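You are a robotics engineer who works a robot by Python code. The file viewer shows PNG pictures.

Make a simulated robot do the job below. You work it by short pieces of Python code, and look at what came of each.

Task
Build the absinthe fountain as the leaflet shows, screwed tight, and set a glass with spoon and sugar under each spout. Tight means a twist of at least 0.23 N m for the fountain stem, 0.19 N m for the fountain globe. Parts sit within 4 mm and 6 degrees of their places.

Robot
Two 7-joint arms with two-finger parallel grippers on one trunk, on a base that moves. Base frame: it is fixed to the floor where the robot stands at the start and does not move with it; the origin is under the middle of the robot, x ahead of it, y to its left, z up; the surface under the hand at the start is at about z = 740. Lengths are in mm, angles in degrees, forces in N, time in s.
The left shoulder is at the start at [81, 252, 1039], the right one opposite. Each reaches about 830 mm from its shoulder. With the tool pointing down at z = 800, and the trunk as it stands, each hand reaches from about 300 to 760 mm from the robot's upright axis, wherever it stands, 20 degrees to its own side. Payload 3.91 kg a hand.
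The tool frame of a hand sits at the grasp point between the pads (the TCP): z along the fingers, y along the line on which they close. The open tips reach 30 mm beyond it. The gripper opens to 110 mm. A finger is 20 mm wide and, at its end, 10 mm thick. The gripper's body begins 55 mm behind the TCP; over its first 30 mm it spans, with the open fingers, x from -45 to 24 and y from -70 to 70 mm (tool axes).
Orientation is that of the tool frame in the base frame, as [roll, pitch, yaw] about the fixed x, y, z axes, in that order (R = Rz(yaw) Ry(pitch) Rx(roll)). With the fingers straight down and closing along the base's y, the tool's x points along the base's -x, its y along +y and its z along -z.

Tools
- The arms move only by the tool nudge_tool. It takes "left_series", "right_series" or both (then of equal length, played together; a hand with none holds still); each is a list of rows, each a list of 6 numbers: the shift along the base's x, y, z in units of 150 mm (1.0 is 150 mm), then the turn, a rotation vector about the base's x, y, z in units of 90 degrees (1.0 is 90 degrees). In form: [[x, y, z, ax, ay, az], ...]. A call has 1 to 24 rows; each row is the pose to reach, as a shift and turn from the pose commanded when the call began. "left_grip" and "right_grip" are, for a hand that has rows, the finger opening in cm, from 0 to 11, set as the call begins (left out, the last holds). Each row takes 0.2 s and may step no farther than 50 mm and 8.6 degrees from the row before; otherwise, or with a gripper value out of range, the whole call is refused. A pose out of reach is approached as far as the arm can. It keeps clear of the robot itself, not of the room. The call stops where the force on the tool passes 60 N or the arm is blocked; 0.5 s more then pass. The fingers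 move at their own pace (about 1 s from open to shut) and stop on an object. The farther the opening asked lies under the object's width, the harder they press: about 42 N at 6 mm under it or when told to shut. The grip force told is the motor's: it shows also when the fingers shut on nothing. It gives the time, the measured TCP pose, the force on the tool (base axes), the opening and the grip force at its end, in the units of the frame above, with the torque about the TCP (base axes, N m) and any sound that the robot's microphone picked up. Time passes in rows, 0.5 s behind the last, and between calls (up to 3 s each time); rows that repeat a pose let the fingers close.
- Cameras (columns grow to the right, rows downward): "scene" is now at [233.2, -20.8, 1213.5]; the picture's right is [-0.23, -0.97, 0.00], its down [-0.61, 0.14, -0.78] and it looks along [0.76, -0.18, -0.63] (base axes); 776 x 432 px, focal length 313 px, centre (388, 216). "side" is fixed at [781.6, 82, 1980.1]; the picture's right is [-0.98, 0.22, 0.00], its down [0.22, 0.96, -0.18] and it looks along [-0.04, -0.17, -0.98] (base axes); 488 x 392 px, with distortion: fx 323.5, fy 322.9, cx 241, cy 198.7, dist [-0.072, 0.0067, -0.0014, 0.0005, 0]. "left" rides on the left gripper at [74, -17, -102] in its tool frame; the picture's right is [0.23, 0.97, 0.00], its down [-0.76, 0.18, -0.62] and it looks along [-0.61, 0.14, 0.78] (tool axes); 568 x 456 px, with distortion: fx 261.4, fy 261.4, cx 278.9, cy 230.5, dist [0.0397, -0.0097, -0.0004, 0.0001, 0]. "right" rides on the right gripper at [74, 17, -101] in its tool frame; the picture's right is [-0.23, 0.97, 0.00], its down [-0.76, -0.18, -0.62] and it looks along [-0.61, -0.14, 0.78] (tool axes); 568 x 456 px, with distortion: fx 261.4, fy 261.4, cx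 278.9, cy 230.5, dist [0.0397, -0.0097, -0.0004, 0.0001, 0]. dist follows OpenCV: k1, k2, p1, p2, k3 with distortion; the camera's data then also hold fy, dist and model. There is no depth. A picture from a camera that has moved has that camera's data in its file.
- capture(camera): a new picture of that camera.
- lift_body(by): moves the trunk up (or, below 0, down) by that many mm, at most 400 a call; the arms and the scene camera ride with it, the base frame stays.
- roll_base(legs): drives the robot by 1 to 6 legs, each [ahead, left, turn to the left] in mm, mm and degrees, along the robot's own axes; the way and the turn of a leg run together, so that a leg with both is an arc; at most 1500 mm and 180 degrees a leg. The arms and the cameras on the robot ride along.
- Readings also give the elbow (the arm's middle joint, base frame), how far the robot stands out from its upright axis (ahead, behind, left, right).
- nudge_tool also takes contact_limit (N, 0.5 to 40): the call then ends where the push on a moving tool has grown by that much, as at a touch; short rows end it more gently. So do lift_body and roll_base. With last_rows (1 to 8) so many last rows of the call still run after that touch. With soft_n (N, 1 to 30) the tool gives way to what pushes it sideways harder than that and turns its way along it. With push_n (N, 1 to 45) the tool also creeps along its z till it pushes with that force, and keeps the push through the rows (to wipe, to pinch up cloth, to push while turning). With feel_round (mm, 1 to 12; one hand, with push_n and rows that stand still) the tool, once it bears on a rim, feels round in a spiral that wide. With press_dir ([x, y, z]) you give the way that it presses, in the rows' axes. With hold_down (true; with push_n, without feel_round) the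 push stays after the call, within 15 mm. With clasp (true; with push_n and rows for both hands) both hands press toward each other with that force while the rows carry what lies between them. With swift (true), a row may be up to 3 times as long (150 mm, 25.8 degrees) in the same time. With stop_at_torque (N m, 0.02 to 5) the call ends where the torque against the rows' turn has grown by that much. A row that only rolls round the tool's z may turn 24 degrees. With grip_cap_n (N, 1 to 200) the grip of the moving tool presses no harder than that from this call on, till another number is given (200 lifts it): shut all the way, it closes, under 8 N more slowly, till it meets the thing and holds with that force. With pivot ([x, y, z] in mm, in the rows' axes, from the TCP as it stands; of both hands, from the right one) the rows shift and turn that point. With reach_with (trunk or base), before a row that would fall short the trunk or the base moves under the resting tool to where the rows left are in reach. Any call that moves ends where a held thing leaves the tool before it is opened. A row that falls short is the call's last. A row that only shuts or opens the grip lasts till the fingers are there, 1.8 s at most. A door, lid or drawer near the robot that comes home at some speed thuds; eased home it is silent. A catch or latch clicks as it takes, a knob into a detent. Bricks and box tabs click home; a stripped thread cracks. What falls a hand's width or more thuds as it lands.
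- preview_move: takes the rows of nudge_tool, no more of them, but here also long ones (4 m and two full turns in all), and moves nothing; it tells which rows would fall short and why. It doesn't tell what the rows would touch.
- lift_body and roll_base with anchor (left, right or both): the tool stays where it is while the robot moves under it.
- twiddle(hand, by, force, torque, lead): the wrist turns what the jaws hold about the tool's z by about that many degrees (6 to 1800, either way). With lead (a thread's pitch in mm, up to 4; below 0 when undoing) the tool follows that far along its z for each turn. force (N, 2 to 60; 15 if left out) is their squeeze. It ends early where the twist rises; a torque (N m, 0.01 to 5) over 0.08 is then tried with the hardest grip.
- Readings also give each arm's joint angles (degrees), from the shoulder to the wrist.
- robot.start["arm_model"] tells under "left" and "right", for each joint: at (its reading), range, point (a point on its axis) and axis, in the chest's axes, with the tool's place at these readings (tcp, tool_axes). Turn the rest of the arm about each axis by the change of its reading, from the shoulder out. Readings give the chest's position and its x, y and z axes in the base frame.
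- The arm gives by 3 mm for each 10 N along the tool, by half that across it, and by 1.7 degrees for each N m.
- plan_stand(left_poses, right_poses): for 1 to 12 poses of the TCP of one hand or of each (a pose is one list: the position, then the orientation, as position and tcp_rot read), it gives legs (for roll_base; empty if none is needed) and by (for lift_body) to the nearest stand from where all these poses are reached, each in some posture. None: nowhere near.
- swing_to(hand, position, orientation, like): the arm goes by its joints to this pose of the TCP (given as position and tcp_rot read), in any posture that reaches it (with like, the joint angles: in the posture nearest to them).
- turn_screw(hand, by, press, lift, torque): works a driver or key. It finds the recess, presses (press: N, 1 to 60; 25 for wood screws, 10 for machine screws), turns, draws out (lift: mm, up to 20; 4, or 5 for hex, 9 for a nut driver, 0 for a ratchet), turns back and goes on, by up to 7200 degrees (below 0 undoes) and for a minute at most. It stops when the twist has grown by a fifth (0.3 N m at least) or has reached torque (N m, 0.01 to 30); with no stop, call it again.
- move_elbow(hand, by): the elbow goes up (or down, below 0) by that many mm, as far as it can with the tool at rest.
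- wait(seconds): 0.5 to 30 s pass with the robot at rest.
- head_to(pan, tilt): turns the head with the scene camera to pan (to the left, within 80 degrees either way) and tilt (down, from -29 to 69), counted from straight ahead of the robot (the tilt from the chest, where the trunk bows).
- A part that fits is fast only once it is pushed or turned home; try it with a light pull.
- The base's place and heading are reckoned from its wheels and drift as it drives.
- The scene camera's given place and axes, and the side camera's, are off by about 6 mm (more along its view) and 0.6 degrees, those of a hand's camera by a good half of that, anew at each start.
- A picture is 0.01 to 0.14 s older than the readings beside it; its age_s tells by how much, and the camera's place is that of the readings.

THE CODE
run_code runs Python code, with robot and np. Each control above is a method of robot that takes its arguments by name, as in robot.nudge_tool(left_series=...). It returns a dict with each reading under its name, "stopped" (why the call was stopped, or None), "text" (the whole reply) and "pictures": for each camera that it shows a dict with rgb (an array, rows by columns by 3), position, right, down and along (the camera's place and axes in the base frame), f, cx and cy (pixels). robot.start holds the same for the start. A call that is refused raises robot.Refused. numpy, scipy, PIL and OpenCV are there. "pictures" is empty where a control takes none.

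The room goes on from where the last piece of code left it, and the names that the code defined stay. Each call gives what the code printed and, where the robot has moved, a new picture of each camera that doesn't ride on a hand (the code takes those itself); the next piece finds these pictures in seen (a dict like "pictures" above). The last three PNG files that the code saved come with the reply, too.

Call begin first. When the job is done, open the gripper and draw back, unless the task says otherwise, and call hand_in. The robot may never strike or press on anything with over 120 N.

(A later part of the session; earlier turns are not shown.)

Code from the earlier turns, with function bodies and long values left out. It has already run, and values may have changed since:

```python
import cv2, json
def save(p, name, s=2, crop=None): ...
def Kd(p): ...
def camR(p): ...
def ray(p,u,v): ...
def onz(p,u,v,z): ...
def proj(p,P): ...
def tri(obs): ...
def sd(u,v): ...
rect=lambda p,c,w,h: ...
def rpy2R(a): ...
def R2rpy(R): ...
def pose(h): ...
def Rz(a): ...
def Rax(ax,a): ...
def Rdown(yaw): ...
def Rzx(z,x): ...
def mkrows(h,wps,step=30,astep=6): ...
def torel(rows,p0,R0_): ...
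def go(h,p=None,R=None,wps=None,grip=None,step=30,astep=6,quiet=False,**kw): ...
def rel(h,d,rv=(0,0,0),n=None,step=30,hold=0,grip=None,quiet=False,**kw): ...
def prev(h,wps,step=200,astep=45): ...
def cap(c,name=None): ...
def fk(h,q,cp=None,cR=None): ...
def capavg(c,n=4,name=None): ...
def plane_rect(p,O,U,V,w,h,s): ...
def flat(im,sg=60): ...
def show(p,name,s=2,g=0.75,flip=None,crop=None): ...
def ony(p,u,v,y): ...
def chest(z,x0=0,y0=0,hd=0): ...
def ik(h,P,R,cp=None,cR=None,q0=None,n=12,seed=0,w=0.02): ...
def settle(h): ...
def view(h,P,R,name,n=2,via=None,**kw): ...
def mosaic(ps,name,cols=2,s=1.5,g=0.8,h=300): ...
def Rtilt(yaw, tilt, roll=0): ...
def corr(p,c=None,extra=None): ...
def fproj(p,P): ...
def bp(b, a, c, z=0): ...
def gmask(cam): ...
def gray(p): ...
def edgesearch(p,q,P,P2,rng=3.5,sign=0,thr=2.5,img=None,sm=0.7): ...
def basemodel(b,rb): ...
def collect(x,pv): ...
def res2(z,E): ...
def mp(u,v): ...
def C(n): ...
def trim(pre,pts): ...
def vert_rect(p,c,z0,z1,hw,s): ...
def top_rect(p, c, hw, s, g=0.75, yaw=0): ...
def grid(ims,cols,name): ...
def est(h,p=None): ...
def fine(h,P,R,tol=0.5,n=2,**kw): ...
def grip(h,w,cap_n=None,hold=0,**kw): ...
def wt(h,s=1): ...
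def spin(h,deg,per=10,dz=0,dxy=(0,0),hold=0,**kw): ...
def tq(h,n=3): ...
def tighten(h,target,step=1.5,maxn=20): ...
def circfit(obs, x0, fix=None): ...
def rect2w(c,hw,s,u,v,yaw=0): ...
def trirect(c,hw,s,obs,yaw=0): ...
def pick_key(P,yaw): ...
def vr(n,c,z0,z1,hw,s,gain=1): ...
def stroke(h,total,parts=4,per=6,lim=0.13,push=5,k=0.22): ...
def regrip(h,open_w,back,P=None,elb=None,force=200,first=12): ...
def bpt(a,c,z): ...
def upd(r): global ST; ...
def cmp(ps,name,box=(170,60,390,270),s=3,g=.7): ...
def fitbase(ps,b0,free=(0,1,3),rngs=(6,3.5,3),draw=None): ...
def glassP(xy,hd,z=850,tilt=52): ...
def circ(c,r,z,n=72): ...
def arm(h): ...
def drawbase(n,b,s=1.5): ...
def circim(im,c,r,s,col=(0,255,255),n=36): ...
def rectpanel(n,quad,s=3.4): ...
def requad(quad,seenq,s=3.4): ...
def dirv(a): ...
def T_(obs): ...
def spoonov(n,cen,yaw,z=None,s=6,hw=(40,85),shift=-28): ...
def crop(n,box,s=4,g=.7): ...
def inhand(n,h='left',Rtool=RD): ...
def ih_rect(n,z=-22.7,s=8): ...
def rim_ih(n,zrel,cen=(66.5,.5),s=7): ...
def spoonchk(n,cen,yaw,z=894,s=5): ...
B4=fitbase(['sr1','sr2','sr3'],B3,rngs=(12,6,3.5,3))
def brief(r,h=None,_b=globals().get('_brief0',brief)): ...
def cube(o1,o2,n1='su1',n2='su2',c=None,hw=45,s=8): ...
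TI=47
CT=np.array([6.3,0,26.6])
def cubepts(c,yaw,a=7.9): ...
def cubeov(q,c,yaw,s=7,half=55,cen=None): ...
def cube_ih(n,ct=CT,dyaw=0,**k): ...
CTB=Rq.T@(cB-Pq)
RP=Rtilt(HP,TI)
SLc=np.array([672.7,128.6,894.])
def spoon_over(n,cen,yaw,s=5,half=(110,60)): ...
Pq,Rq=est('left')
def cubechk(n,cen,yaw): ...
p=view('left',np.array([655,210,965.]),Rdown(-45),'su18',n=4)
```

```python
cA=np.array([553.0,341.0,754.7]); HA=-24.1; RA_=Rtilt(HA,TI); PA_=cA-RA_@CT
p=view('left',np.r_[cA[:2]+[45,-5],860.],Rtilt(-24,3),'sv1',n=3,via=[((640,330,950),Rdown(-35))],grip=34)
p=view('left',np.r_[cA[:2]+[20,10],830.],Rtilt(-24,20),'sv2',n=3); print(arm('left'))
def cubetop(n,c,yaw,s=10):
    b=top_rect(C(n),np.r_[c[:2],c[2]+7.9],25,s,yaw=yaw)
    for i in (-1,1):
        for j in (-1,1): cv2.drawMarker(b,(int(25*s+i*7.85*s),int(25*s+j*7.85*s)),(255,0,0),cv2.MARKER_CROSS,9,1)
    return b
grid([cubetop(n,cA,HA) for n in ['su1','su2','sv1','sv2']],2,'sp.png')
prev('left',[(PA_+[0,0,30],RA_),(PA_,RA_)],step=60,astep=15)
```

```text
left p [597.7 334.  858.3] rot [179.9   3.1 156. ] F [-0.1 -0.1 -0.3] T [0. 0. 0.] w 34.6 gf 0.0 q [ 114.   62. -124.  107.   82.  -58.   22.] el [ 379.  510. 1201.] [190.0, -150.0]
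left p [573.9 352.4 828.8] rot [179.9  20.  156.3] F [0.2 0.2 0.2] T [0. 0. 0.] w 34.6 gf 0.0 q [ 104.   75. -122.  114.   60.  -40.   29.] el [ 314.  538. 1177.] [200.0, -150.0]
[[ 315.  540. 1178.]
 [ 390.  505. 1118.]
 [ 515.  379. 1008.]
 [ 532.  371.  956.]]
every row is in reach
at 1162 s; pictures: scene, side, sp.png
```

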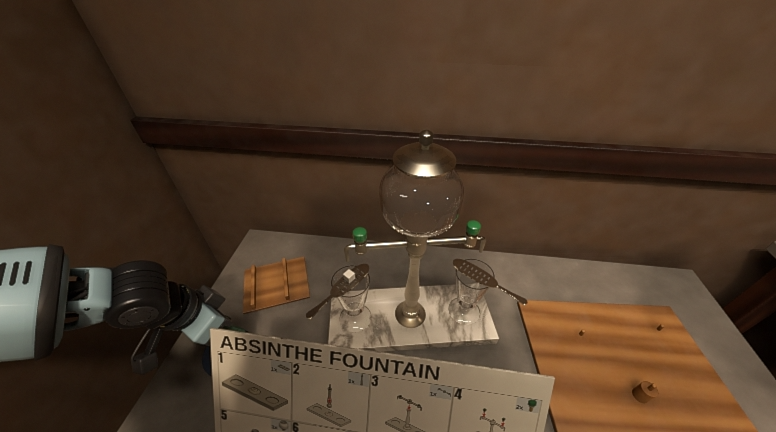

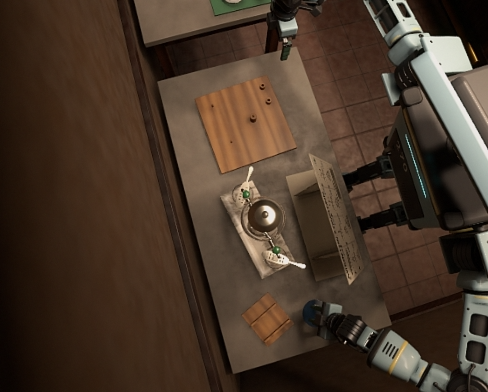

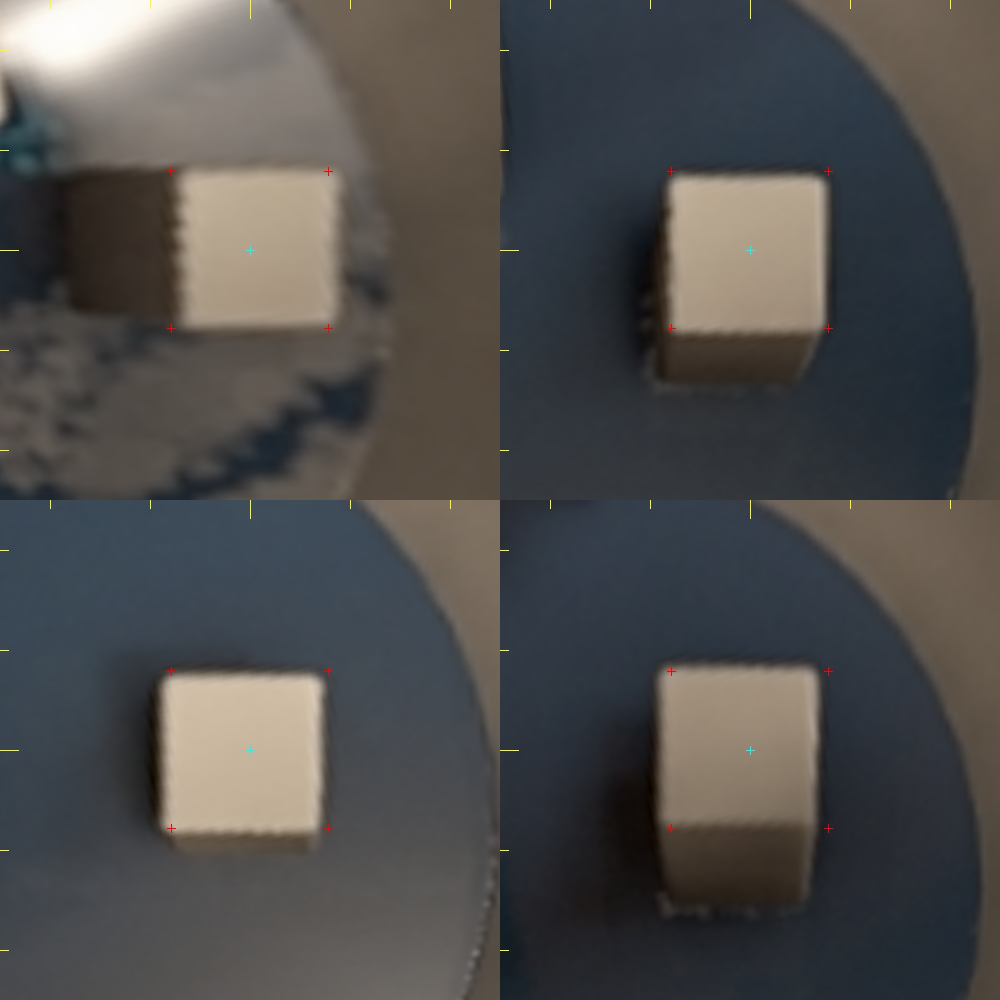

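```python
cA=cA+0.7*dirv(HA+90); PA_=cA-RA_@CT
go('left',PA_+[0,0,25],RA_,step=12,astep=4); print(arm('left'))
fine('left',PA_+[0,0,22],RA_)
r=go('left',PA_+[0,0,3],RA_,step=4,contact_limit=1.5)
r=rel('left',[0,0,-9],n=14,contact_limit=1.2); Pc,_=est('left'); print('contact',Pc)
rel('left',[0,0,3],n=3,hold=1); Pq,Rq=est('left'); print(Pq,Rq.T@(cA-Pq))
p=capavg('left',3,'sv3')
grid([cube_ih('su5'),cube_ih('sv3')],2,'sp.png')
```

```text
left p [539.  349.1 802.9] rot [-179.4   47.   156. ] F [-0.4 -0.4 -0.1] T [0. 0. 0.] w 34.6 gf 0.0 q [  69.   83. -103.  117.  -25.  -17.   96.] el [ 252.  552. 1153.] [290.0, -230.0]
[[ 253.  552. 1152.]
 [ 311.  523. 1073.]
 [ 414.  407.  933.]
 [ 450.  390.  895.]]
fine left [540.1 348.3 799.7] err [0.7 0.4 0.3] [ 0.2 -0.2  0.1]
left p [540.3 348.5 780.4] rot [-179.4   47.   156. ] F [0.1 0.4 0. ] T [-0. -0.  0.] w 34.6 gf 0.0 q [  64.   80. -100.  113.  -32.  -18.  103.] el [ 258.  546. 1137.] [300.0, -230.0]
left p [538.8 348.1 775.2] rot [-179.6   46.9  155.9] F [ 0.3  0.5 -0.2] T [ 0. -0.  0.] w 34.6 gf 0.1 q [  63.   79. -100.  112.  -34.  -18.  105.] el [ 263.  547. 1132.] [300.0, -230.0]
STOPPED stopped in row 12 (left hand): the force on the tool changed by as much as was asked; the commanded pose now lies on the row's line, as far along as the tool got
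  >> ['stops so far: 1', "stopped in row 12 (left hand): the force on the tool changed by as much as was asked; the commanded pose now lies on the row's line, as far along as the tool got"]
contact [539.6 348.6 775.4]
left p [539.  348.2 776.1] rot [-179.6   46.9  155.9] F [ 0.4  0.1 -0.5] T [-0.  0.  0.] w 34.6 gf 0.0 q [  63.   79. -100.  112.  -34.  -18.  104.] el [ 260.  547. 1135.] [300.0, -230.0]
[539.8 348.4 776.6] [ 5.7 -0.4 25.9]
at 1170 s; pictures: scene, side, sp.png
```

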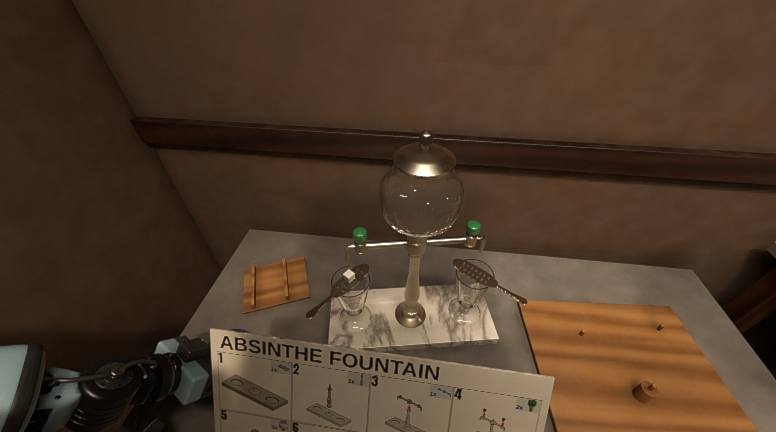

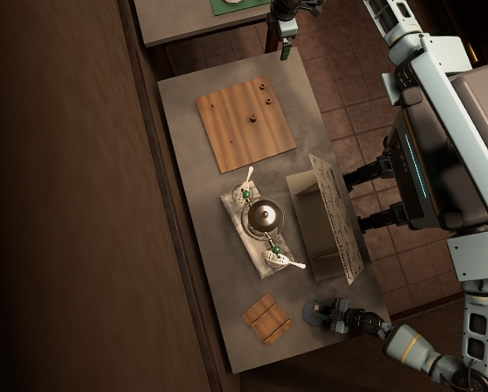

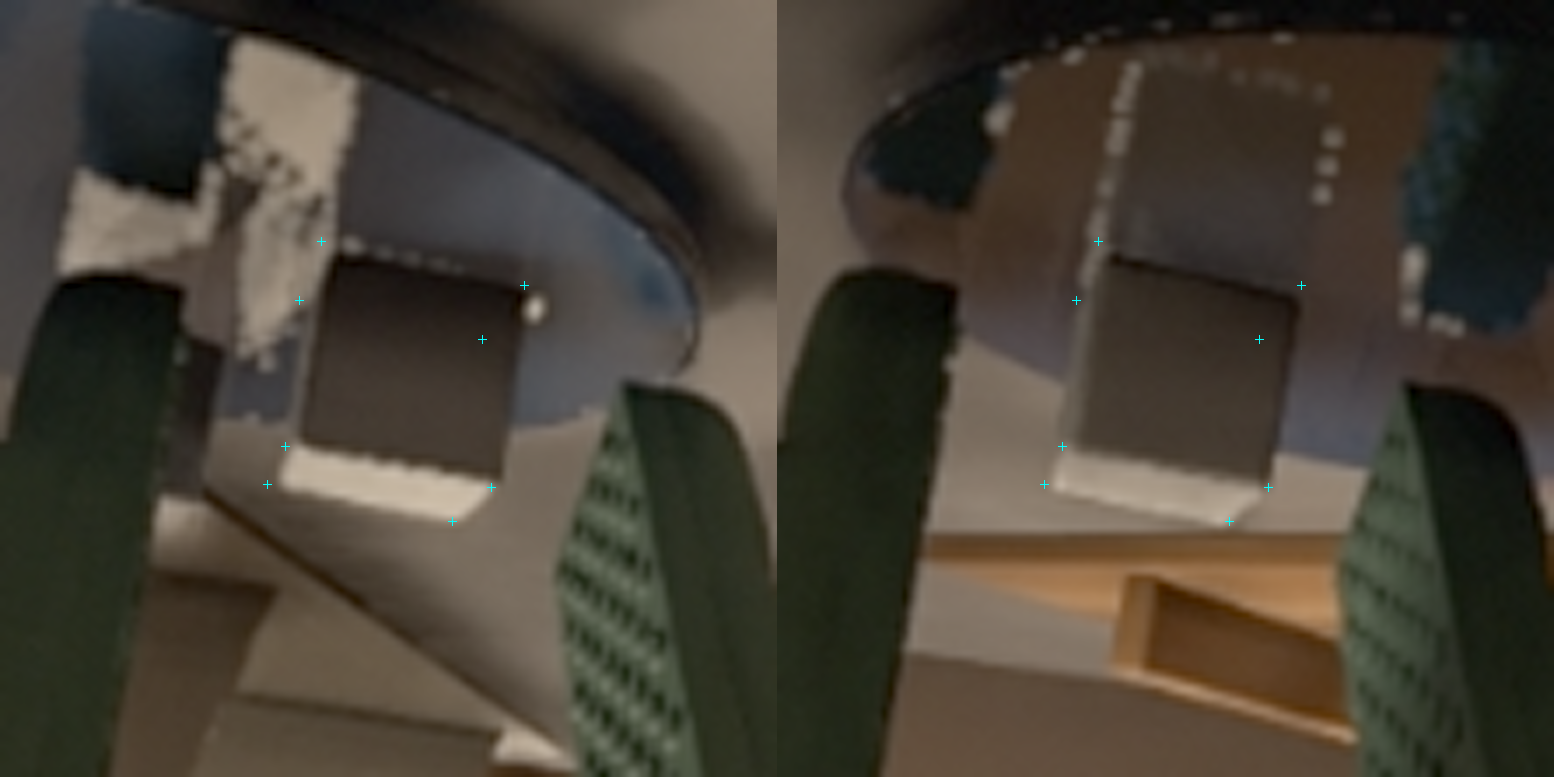

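```python
grip('left',21,5); grip('left',13,5,hold=6); capavg('left',2,'sv4'); Pq,Rq=est('left'); print(Pq)
CTA=Rq.T@(cA-Pq); print(CTA)
rel('left',[0,0,20],step=4); capavg('left',3,'sv5')
grid([cube_ih('su7'),cube_ih('sv5')],2,'sp.png')
wps=[((590,365,870),Rtilt(-24,25)),((630,360,980),Rtilt(0,15)),((625,335,1085),Rtilt(20,10))]
prev('left',wps,step=60,astep=15)
cp,cR=chest(1211,85,-607,0); RQ=Rtilt(59.3,TI); PQ=np.array([733,-100.8,902])-RQ@CTA
for st in [(85,-607),(85,-520),(60,-680)]:
    cp,cR=chest(1211,*st,0)
    print(st,[(round(m),q.round(),e.round()) for m,q,e in ik('left',PQ,RQ,cp,cR,q0=[108,42,-110,50,103,-74,65],n=4)[:3]])
```

```text
left p [539.  348.2 776.2] rot [-179.6   46.9  155.9] F [-0.4 -0.9  0.6] T [ 0. -0.  0.] w 19.8 gf 0.2 q [  63.   79. -100.  112.  -34.  -18.  104.] el [ 260.  547. 1135.] [300.0, -230.0]
left p [539.  348.2 776.2] rot [-179.6   46.9  155.9] F [-1.1 -0.3  0.4] T [ 0. -0.  0.] w 15.5 gf 7.7 q [  63.   79. -100.  112.  -34.  -18.  104.] el [ 260.  547. 1135.] [300.0, -230.0]
[539.9 348.4 776.7]
[ 5.8 -0.5 25.9]
left p [539.9 349.  797.4] rot [-179.6   46.9  155.9] F [0.9 0.2 0.7] T [ 0. -0. -0.] w 15.5 gf 7.6 q [  67.   82. -101.  116.  -27.  -17.   98.] el [ 255.  552. 1148.] [290.0, -230.0]
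every row is in reach
(85, -607) [(38, array([ 89.,  46., -84.,  70.,  32., -77.,  95.]), array([ 369., -137., 1124.])), (37, array([ 86.,  46., -79.,  70.,  29., -78.,  93.]), array([ 367., -138., 1114.])), (25, array([  99.,   45., -102.,   70., -139.,   72.,  -79.]), array([ 379., -138., 1158.]))]
(85, -520) [(30, array([ 92.,  39., -90.,  74.,  33., -85., 103.]), array([ 395.,  -81., 1127.])), (19, array([  93.,   39.,  -92.,   74., -145.,   84.,  -76.]), array([ 397.,  -81., 1133.]))]
(60, -680) [(49, array([ 92.,  44., -88.,  51.,  37., -64.,  85.]), array([ 356., -220., 1132.])), (32, array([ 100.,   43., -108.,   51., -132.,   59.,  -89.]), array([ 365., -223., 1160.])), (17, array([ 91.,  -6.,  86.,  51., -92., -36.,  22.]), array([ 424., -431., 1109.]))]
at 1175 s; pictures: scene, side, sp.png
```

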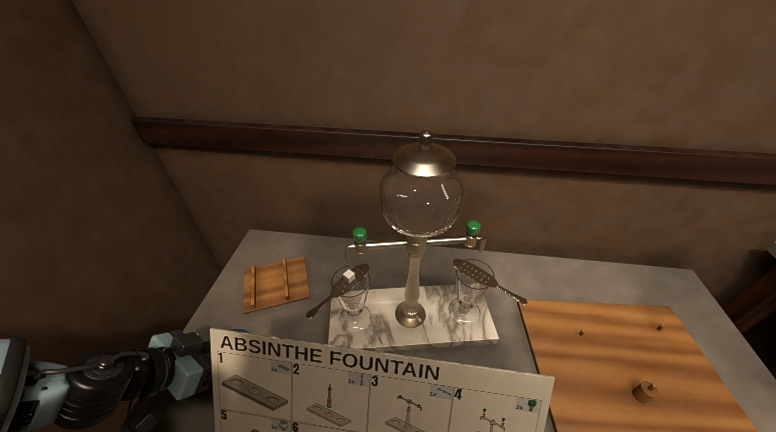

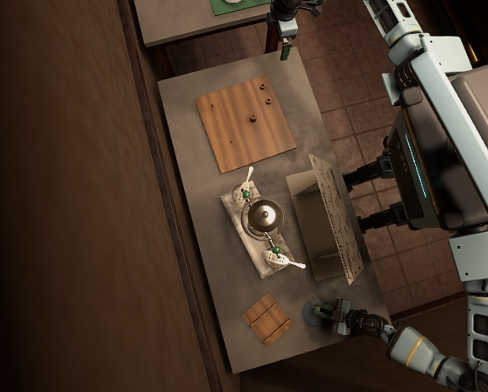

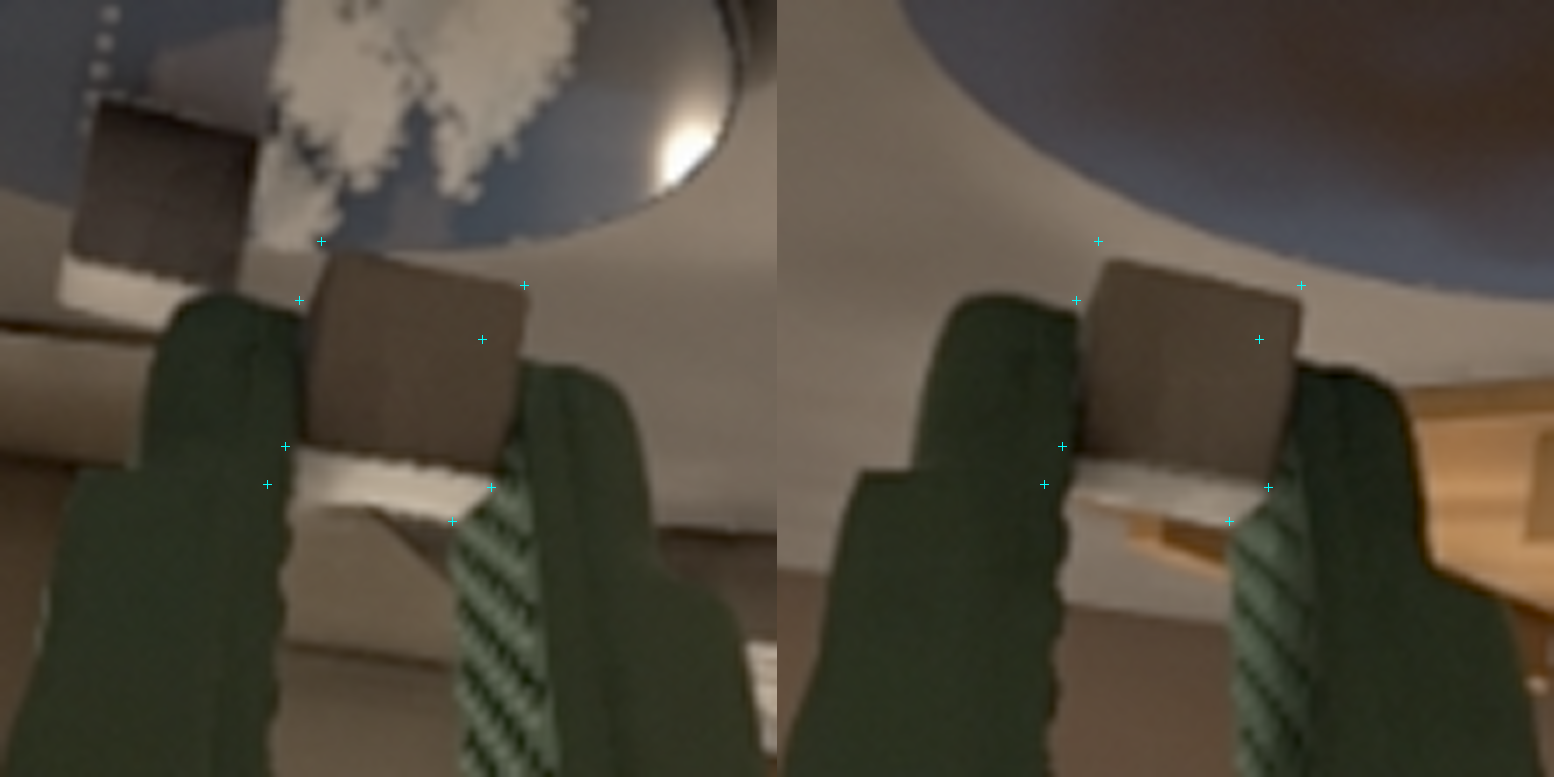

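```python
go('left',wps=wps,step=20,astep=5); print(arm('left'))
r=upd(robot.roll_base(legs=[[-270,0,0],[0,-645,0]])); print(r['stopped'], r['robot x, y, heading']); brief(r,'left')
r=upd(robot.head_to(pan=42,tilt=32))
capavg('left',2,'sv6'); grid([cube_ih('sv5'),cube_ih('sv6')],2,'sp.png')
```

```text
left p [ 625.9  333.5 1086.6] rot [ 180.     9.8 -159.8] F [ 0.4 -0.4  0. ] T [ 0. -0.  0.] w 15.5 gf 7.7 q [ 135.   66. -107.  112.   92.  -87.   65.] el [ 353.  515. 1260.] [230.0, -100.0]
[[ 356.  516. 1260.]
 [ 447.  468. 1268.]
 [ 595.  321. 1273.]
 [ 604.  325. 1219.]]
None [-99.6, -663.1, 0.2]
left p [ 362.2 -306.1 1086.4] rot [-180.    10.1 -159.7] F [-0.2  0.6  0.9] T [ 0. -0.  0.] w 15.5 gf 7.9 q [ 134.   66. -107.  112.   92.  -87.   65.] el [  90. -121. 1260.]
at 1187 s; pictures: scene, side, sp.png
```

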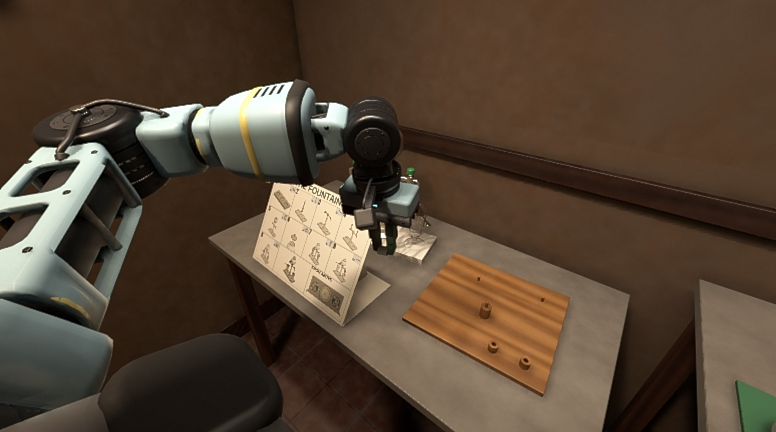

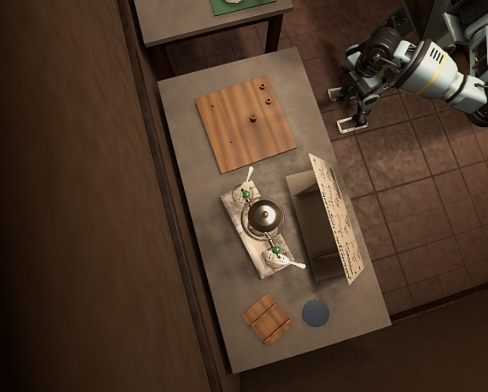

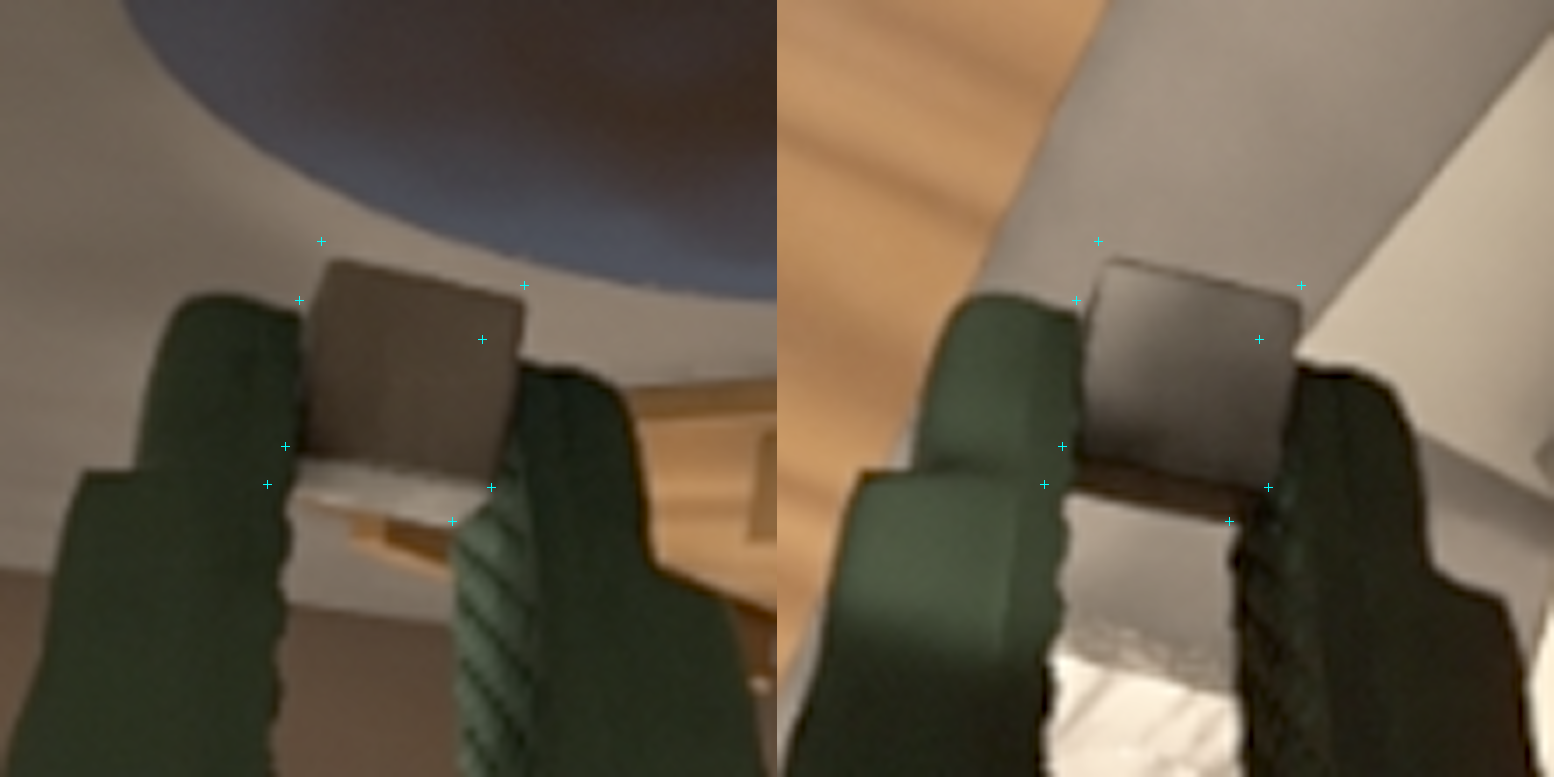

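```python
r=upd(robot.roll_base(legs=[[165,0,0]])); print(r['stopped'], r['robot x, y, heading']); brief(r,'left')
wA=(np.array([665,-260,975.]),Rtilt(20,22))
wB=(np.array([715,-235,975.]),Rtilt(115,16))
prev('left',[wA,(np.array([690,-260,985.]),Rtilt(70,15)),wB],step=60,astep=15)
go('left',wps=[((640,-290,1040),Rtilt(20,15)),wA],step=15,astep=4); wt('left',.5); capavg('left',3,'sw1'); print(arm('left'))
B6=fitbase(['sw1'],B4,rngs=(14,8,3.5,3))
grid([drawbase('sw1',B6)],1,'glb.png')
```

```text
None [60.9, -665.6, 0.2]
left p [ 522.1 -303.  1085.5] rot [-179.9   10.2 -159.7] F [ 0.1 -0.1 -0.3] T [-0. -0.  0.] w 15.5 gf 7.6 q [ 134.   66. -107.  112.   92.  -87.   65.] el [ 251. -120. 1261.]
left hand would fall short: row 12 (row 12: the arm is stretched; short by 4.0 mm and 4.0 degrees; the last pose is in reach with the trunk moved by -50.0 mm; with reach_with the robot looks for a place from which the rows are in reach)
left p [ 666.7 -259.8  976.7] rot [ 179.7   21.9 -160.2] F [0.1 0.2 0.2] T [0. 0. 0.] w 15.5 gf 6.8 q [ 118.   53. -111.   84.   78.  -63.   56.] el [ 326. -165. 1221.] [230.0, -120.0]
left p [ 666.7 -259.7  976.5] rot [ 179.7   22.  -160.3] F [-0.1  0.   0. ] T [0. 0. 0.] w 15.5 gf 7.6 q [ 118.   53. -111.   84.   78.  -63.   56.] el [ 326. -165. 1221.]
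[[ 326. -164. 1221.]
 [ 425. -185. 1201.]
 [ 601. -286. 1151.]
 [ 620. -278. 1100.]]
base [704.8  23.4 762.9  14.5] n 77 med 0.25
at 1193 s; pictures: scene, side, glb.png
```

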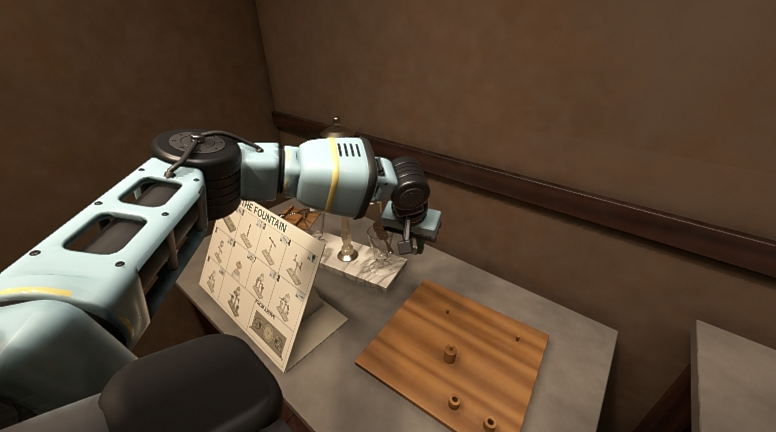

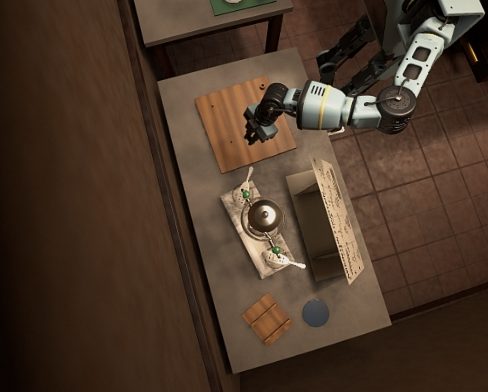

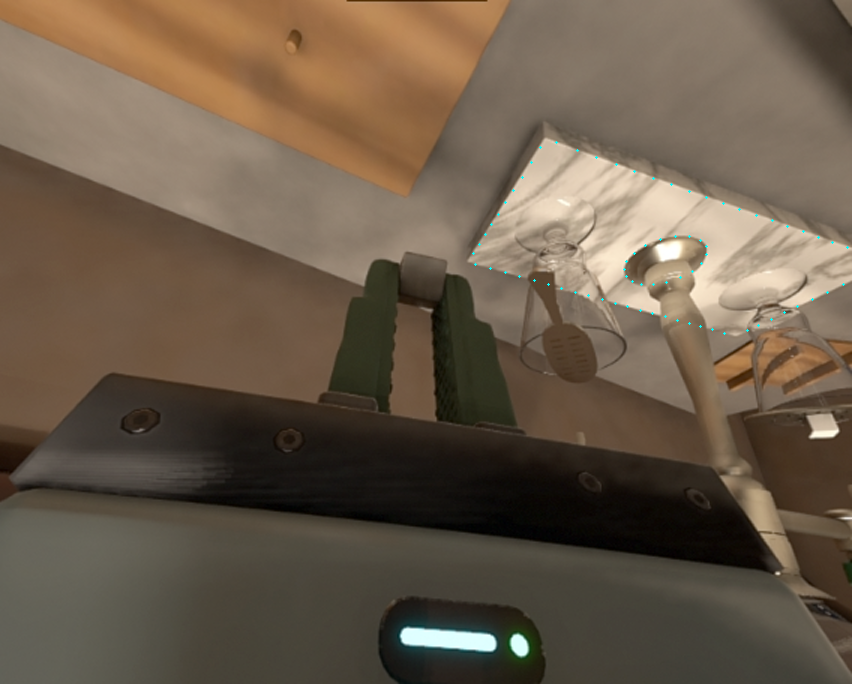

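```python
SRc=np.r_[bp(B6,-119.5,0)[0][:2],894.]; print(SRc)
v2=(np.array([668,-170,965.]),Rdown(38)); v1=(np.array([655,-140,960.]),Rdown(58))
prev('left',[v2,v1],step=60,astep=15)
r=go('left',wps=[v2],step=12,astep=4,contact_limit=3); wt('left',.5); capavg('left',4,'sw2'); print(arm('left'))
r=go('left',wps=[v1],step=12,astep=4,contact_limit=3); wt('left',.5); capavg('left',4,'sw3'); print(arm('left'))
grid([spoonchk(n,SRc,59.3) for n in ['sw1','sw2','sw3']],3,'sp.png')
```

```text
[734.7 -92.3 894. ]
every row is in reach
left p [ 668.  -169.8  963.8] rot [-179.8   -0.1 -141.8] F [0.6 0.1 0.1] T [-0.  0. -0.] w 15.5 gf 7.1 q [ 112.   44. -107.   45.  102.  -80.   38.] el [ 363. -201. 1201.] [210.0, -130.0]
left p [ 667.9 -170.2  963.7] rot [-179.9    0.  -141.8] F [-0.1  0.2  0.4] T [-0.  0.  0.] w 15.5 gf 7.1 q [ 112.   44. -107.   45.  102.  -80.   38.] el [ 363. -201. 1201.]
[[ 364. -202. 1200.]
 [ 461. -172. 1190.]
 [ 667. -171. 1154.]
 [ 667. -171. 1099.]]
left p [ 654.7 -142.1  959.2] rot [-180.     0.1 -121.8] F [ 0.  -0.5 -0.3] T [0. 0. 0.] w 15.5 gf 7.7 q [ 112.   46. -106.   44.  102.  -80.   54.] el [ 353. -191. 1195.] [220.0, -120.0]
left p [ 654.8 -142.1  959.5] rot [ 180.     0.  -121.9] F [ 0.1 -0.8  0.6] T [ 0. -0.  0.] w 15.5 gf 7.1 q [ 112.   46. -106.   44.  102.  -80.   54.] el [ 353. -191. 1195.]
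[[ 354. -191. 1196.]
 [ 450. -155. 1186.]
 [ 655. -142. 1150.]
 [ 655. -142. 1095.]]
at 1200 s; pictures: scene, side, sp.png
```

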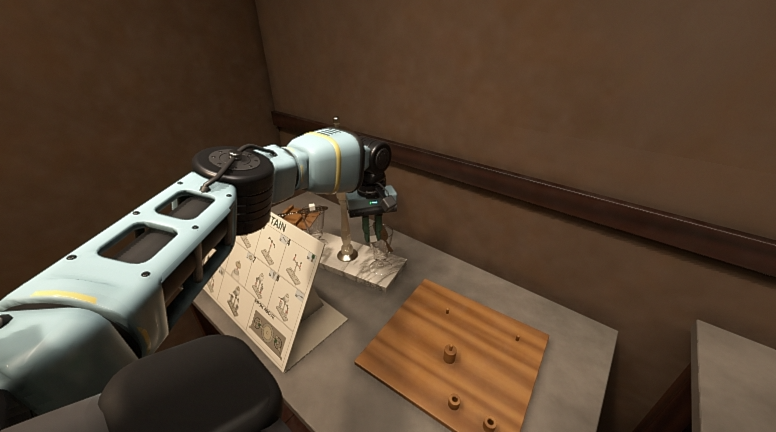

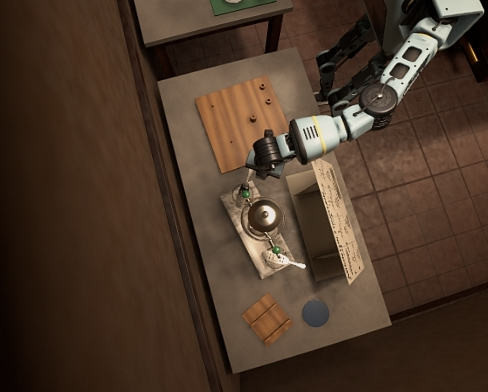

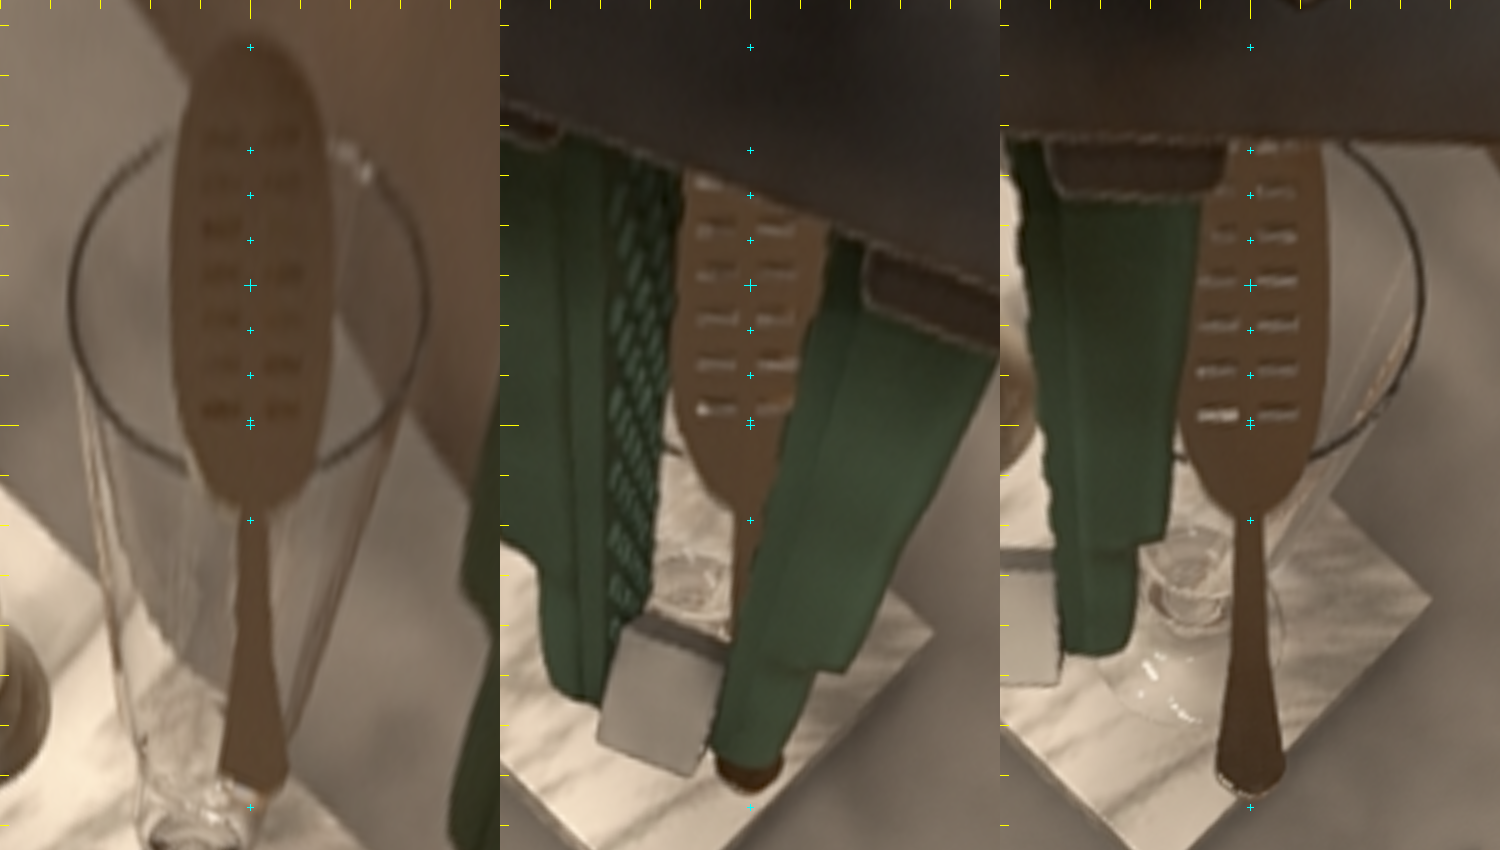

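```python
HQ=59.4; RQ=Rtilt(HQ,TI); CTA[1]=0
SRc=SRc+1.6*dirv(HQ)+0.4*dirv(HQ+90); PQ=SRc+[0,0,8]-RQ@CTA; print(SRc,PQ)
wps=[((660,-200,975),Rtilt(HQ,10)),(PQ-80*dirv(HQ)+[0,0,25],RQ)]
prev('left',wps+[(PQ,RQ)],step=60,astep=15)
r=go('left',wps=wps,step=12,astep=4,contact_limit=4); print(arm('left'))
```

```text
[735.1 -90.7 894. ] [ 727.5 -103.6  923.9]
every row is in reach
left p [ 688.  -170.6  949.4] rot [ 179.9   46.9 -120.6] F [-0.4  1.2  0.4] T [ 0. -0. -0.] w 15.5 gf 7.4 q [ 115.   45. -122.   76.   50.  -70.  107.] el [ 355. -192. 1209.] [280.0, -70.0]
[[ 353. -193. 1209.]
 [ 448. -207. 1171.]
 [ 616. -291. 1079.]
 [ 636. -256. 1041.]]
at 1205 s; pictures: scene, side
```

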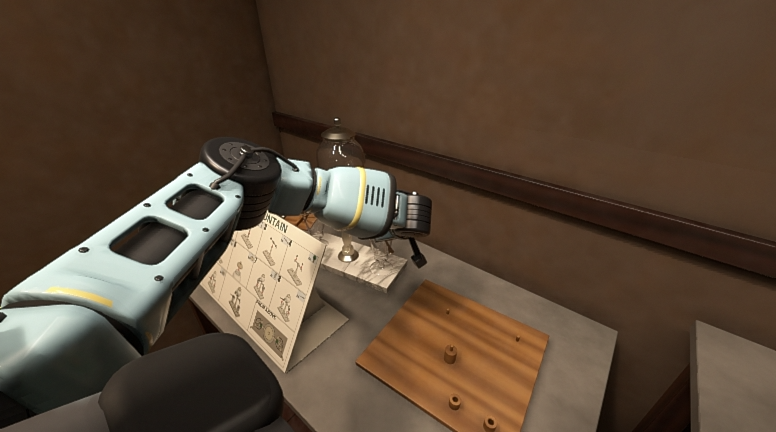

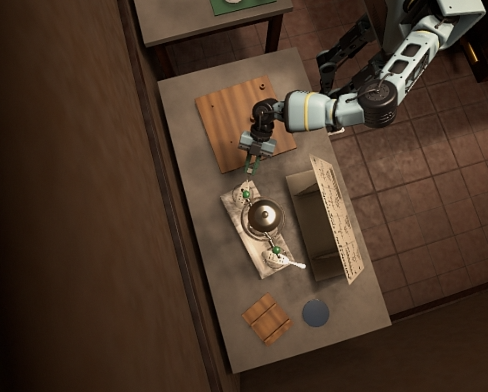

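```python
r=go('left',PQ-30*dirv(HQ)+[0,0,11],RQ,step=8,contact_limit=2); capavg('left',3,'sw4'); print(arm('left'))
r=go('left',PQ+[0,0,7],RQ,step=6,contact_limit=2)
fine('left',PQ+[0,0,7],RQ,contact_limit=2); p=capavg('left',3,'sw5'); print(arm('left'))
grid([spoon_over(n,SRc,HQ,s=5,half=(110,65)) for n in ['sw4','sw5']],1,'sp.png')
```

```text
left p [ 711.9 -128.3  934.4] rot [ 179.9   46.9 -120.6] F [ 0.1  0.5 -0.4] T [-0.  0. -0.] w 15.5 gf 7.1 q [ 110.   43. -120.   63.   52.  -62.  100.] el [ 363. -205. 1189.] [280.0, -80.0]
[[ 362. -203. 1190.]
 [ 458. -200. 1155.]
 [ 640. -249. 1064.]
 [ 660. -215. 1027.]]
left p [ 725.9 -104.5  930.2] rot [ 179.9   47.  -120.5] F [ 0.3  0.4 -1.4] T [0. 0. 0.] w 15.5 gf 6.9 q [ 108.   41. -118.   52.   55.  -58.   94.] el [ 369. -214. 1175.] [270.0, -80.0]
fine left [ 726.9 -104.3  931.1] err [-0.6 -0.6  0.2] [ 0.  -0.4 -0.3]
[[ 368. -212. 1178.]
 [ 464. -196. 1146.]
 [ 652. -223. 1060.]
 [ 673. -189. 1023.]]
at 1210 s; pictures: scene, side, sp.png
```

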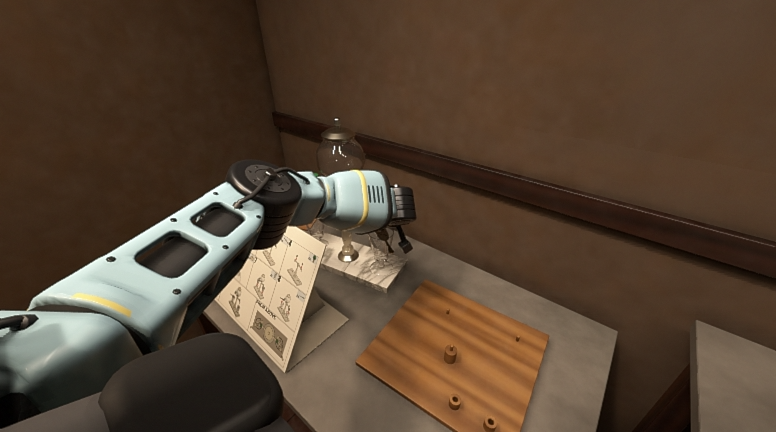

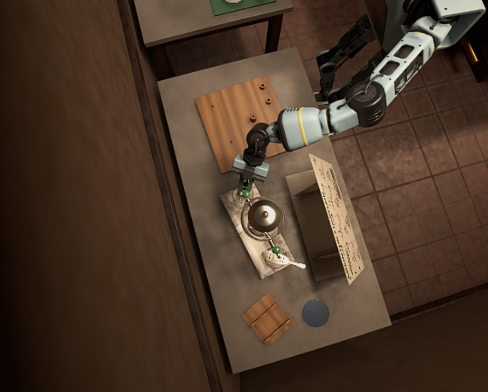

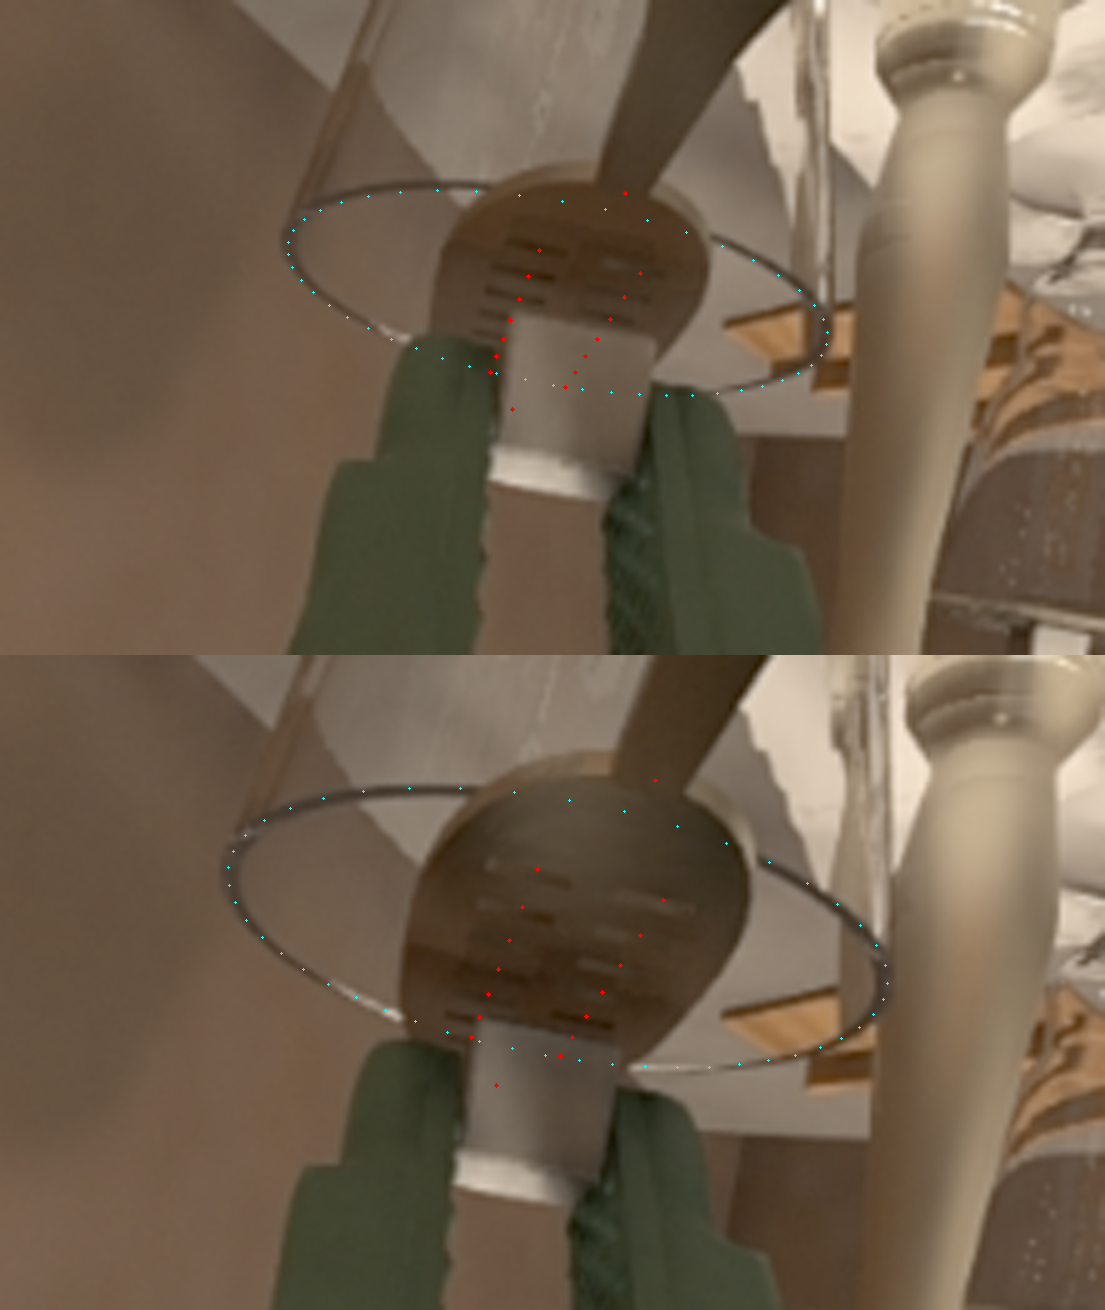

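```python
r=rel('left',np.r_[0.8*dirv(HQ)[:2],-10],n=17,contact_limit=1.0)
wt('left',.5); Pq,Rq=est('left'); print(Pq, Pq+Rq@CTA, SRc)
p=capavg('left',3,'sw6')
grid([spoon_over(n,SRc,HQ,s=7,half=(80,50)) for n in ['sw6']],1,'sp.png')
grid([cube_ih('sv5'),cube_ih('sw6')],2,'a.png')
```

```text
left p [ 725.8 -103.4  923.6] rot [-179.5   47.2 -120.5] F [-0.1  0.8 -0.2] T [0. 0. 0.] w 15.5 gf 7.3 q [ 107.   41. -118.   52.   54.  -57.   95.] el [ 370. -213. 1175.] [270.0, -80.0]
STOPPED stopped in row 15 (left hand): the force on the tool changed by as much as was asked; the commanded pose now lies on the row's line, as far along as the tool got
  >> ['stops so far: 1', "stopped in row 15 (left hand): the force on the tool changed by as much as was asked; the commanded pose now lies on the row's line, as far along as the tool got"]
left p [ 725.8 -103.2  923.6] rot [-179.5   47.2 -120.5] F [-0.6  0.  -0.3] T [ 0. -0. -0.] w 15.5 gf 7.3 q [ 107.   41. -118.   52.   54.  -57.   95.] el [ 370. -213. 1175.]
[ 726.3 -102.8  923.3] [734.2 -89.9 901.4] [735.1 -90.7 894. ]
at 1214 s; pictures: scene, side, sp.png, a.png
```

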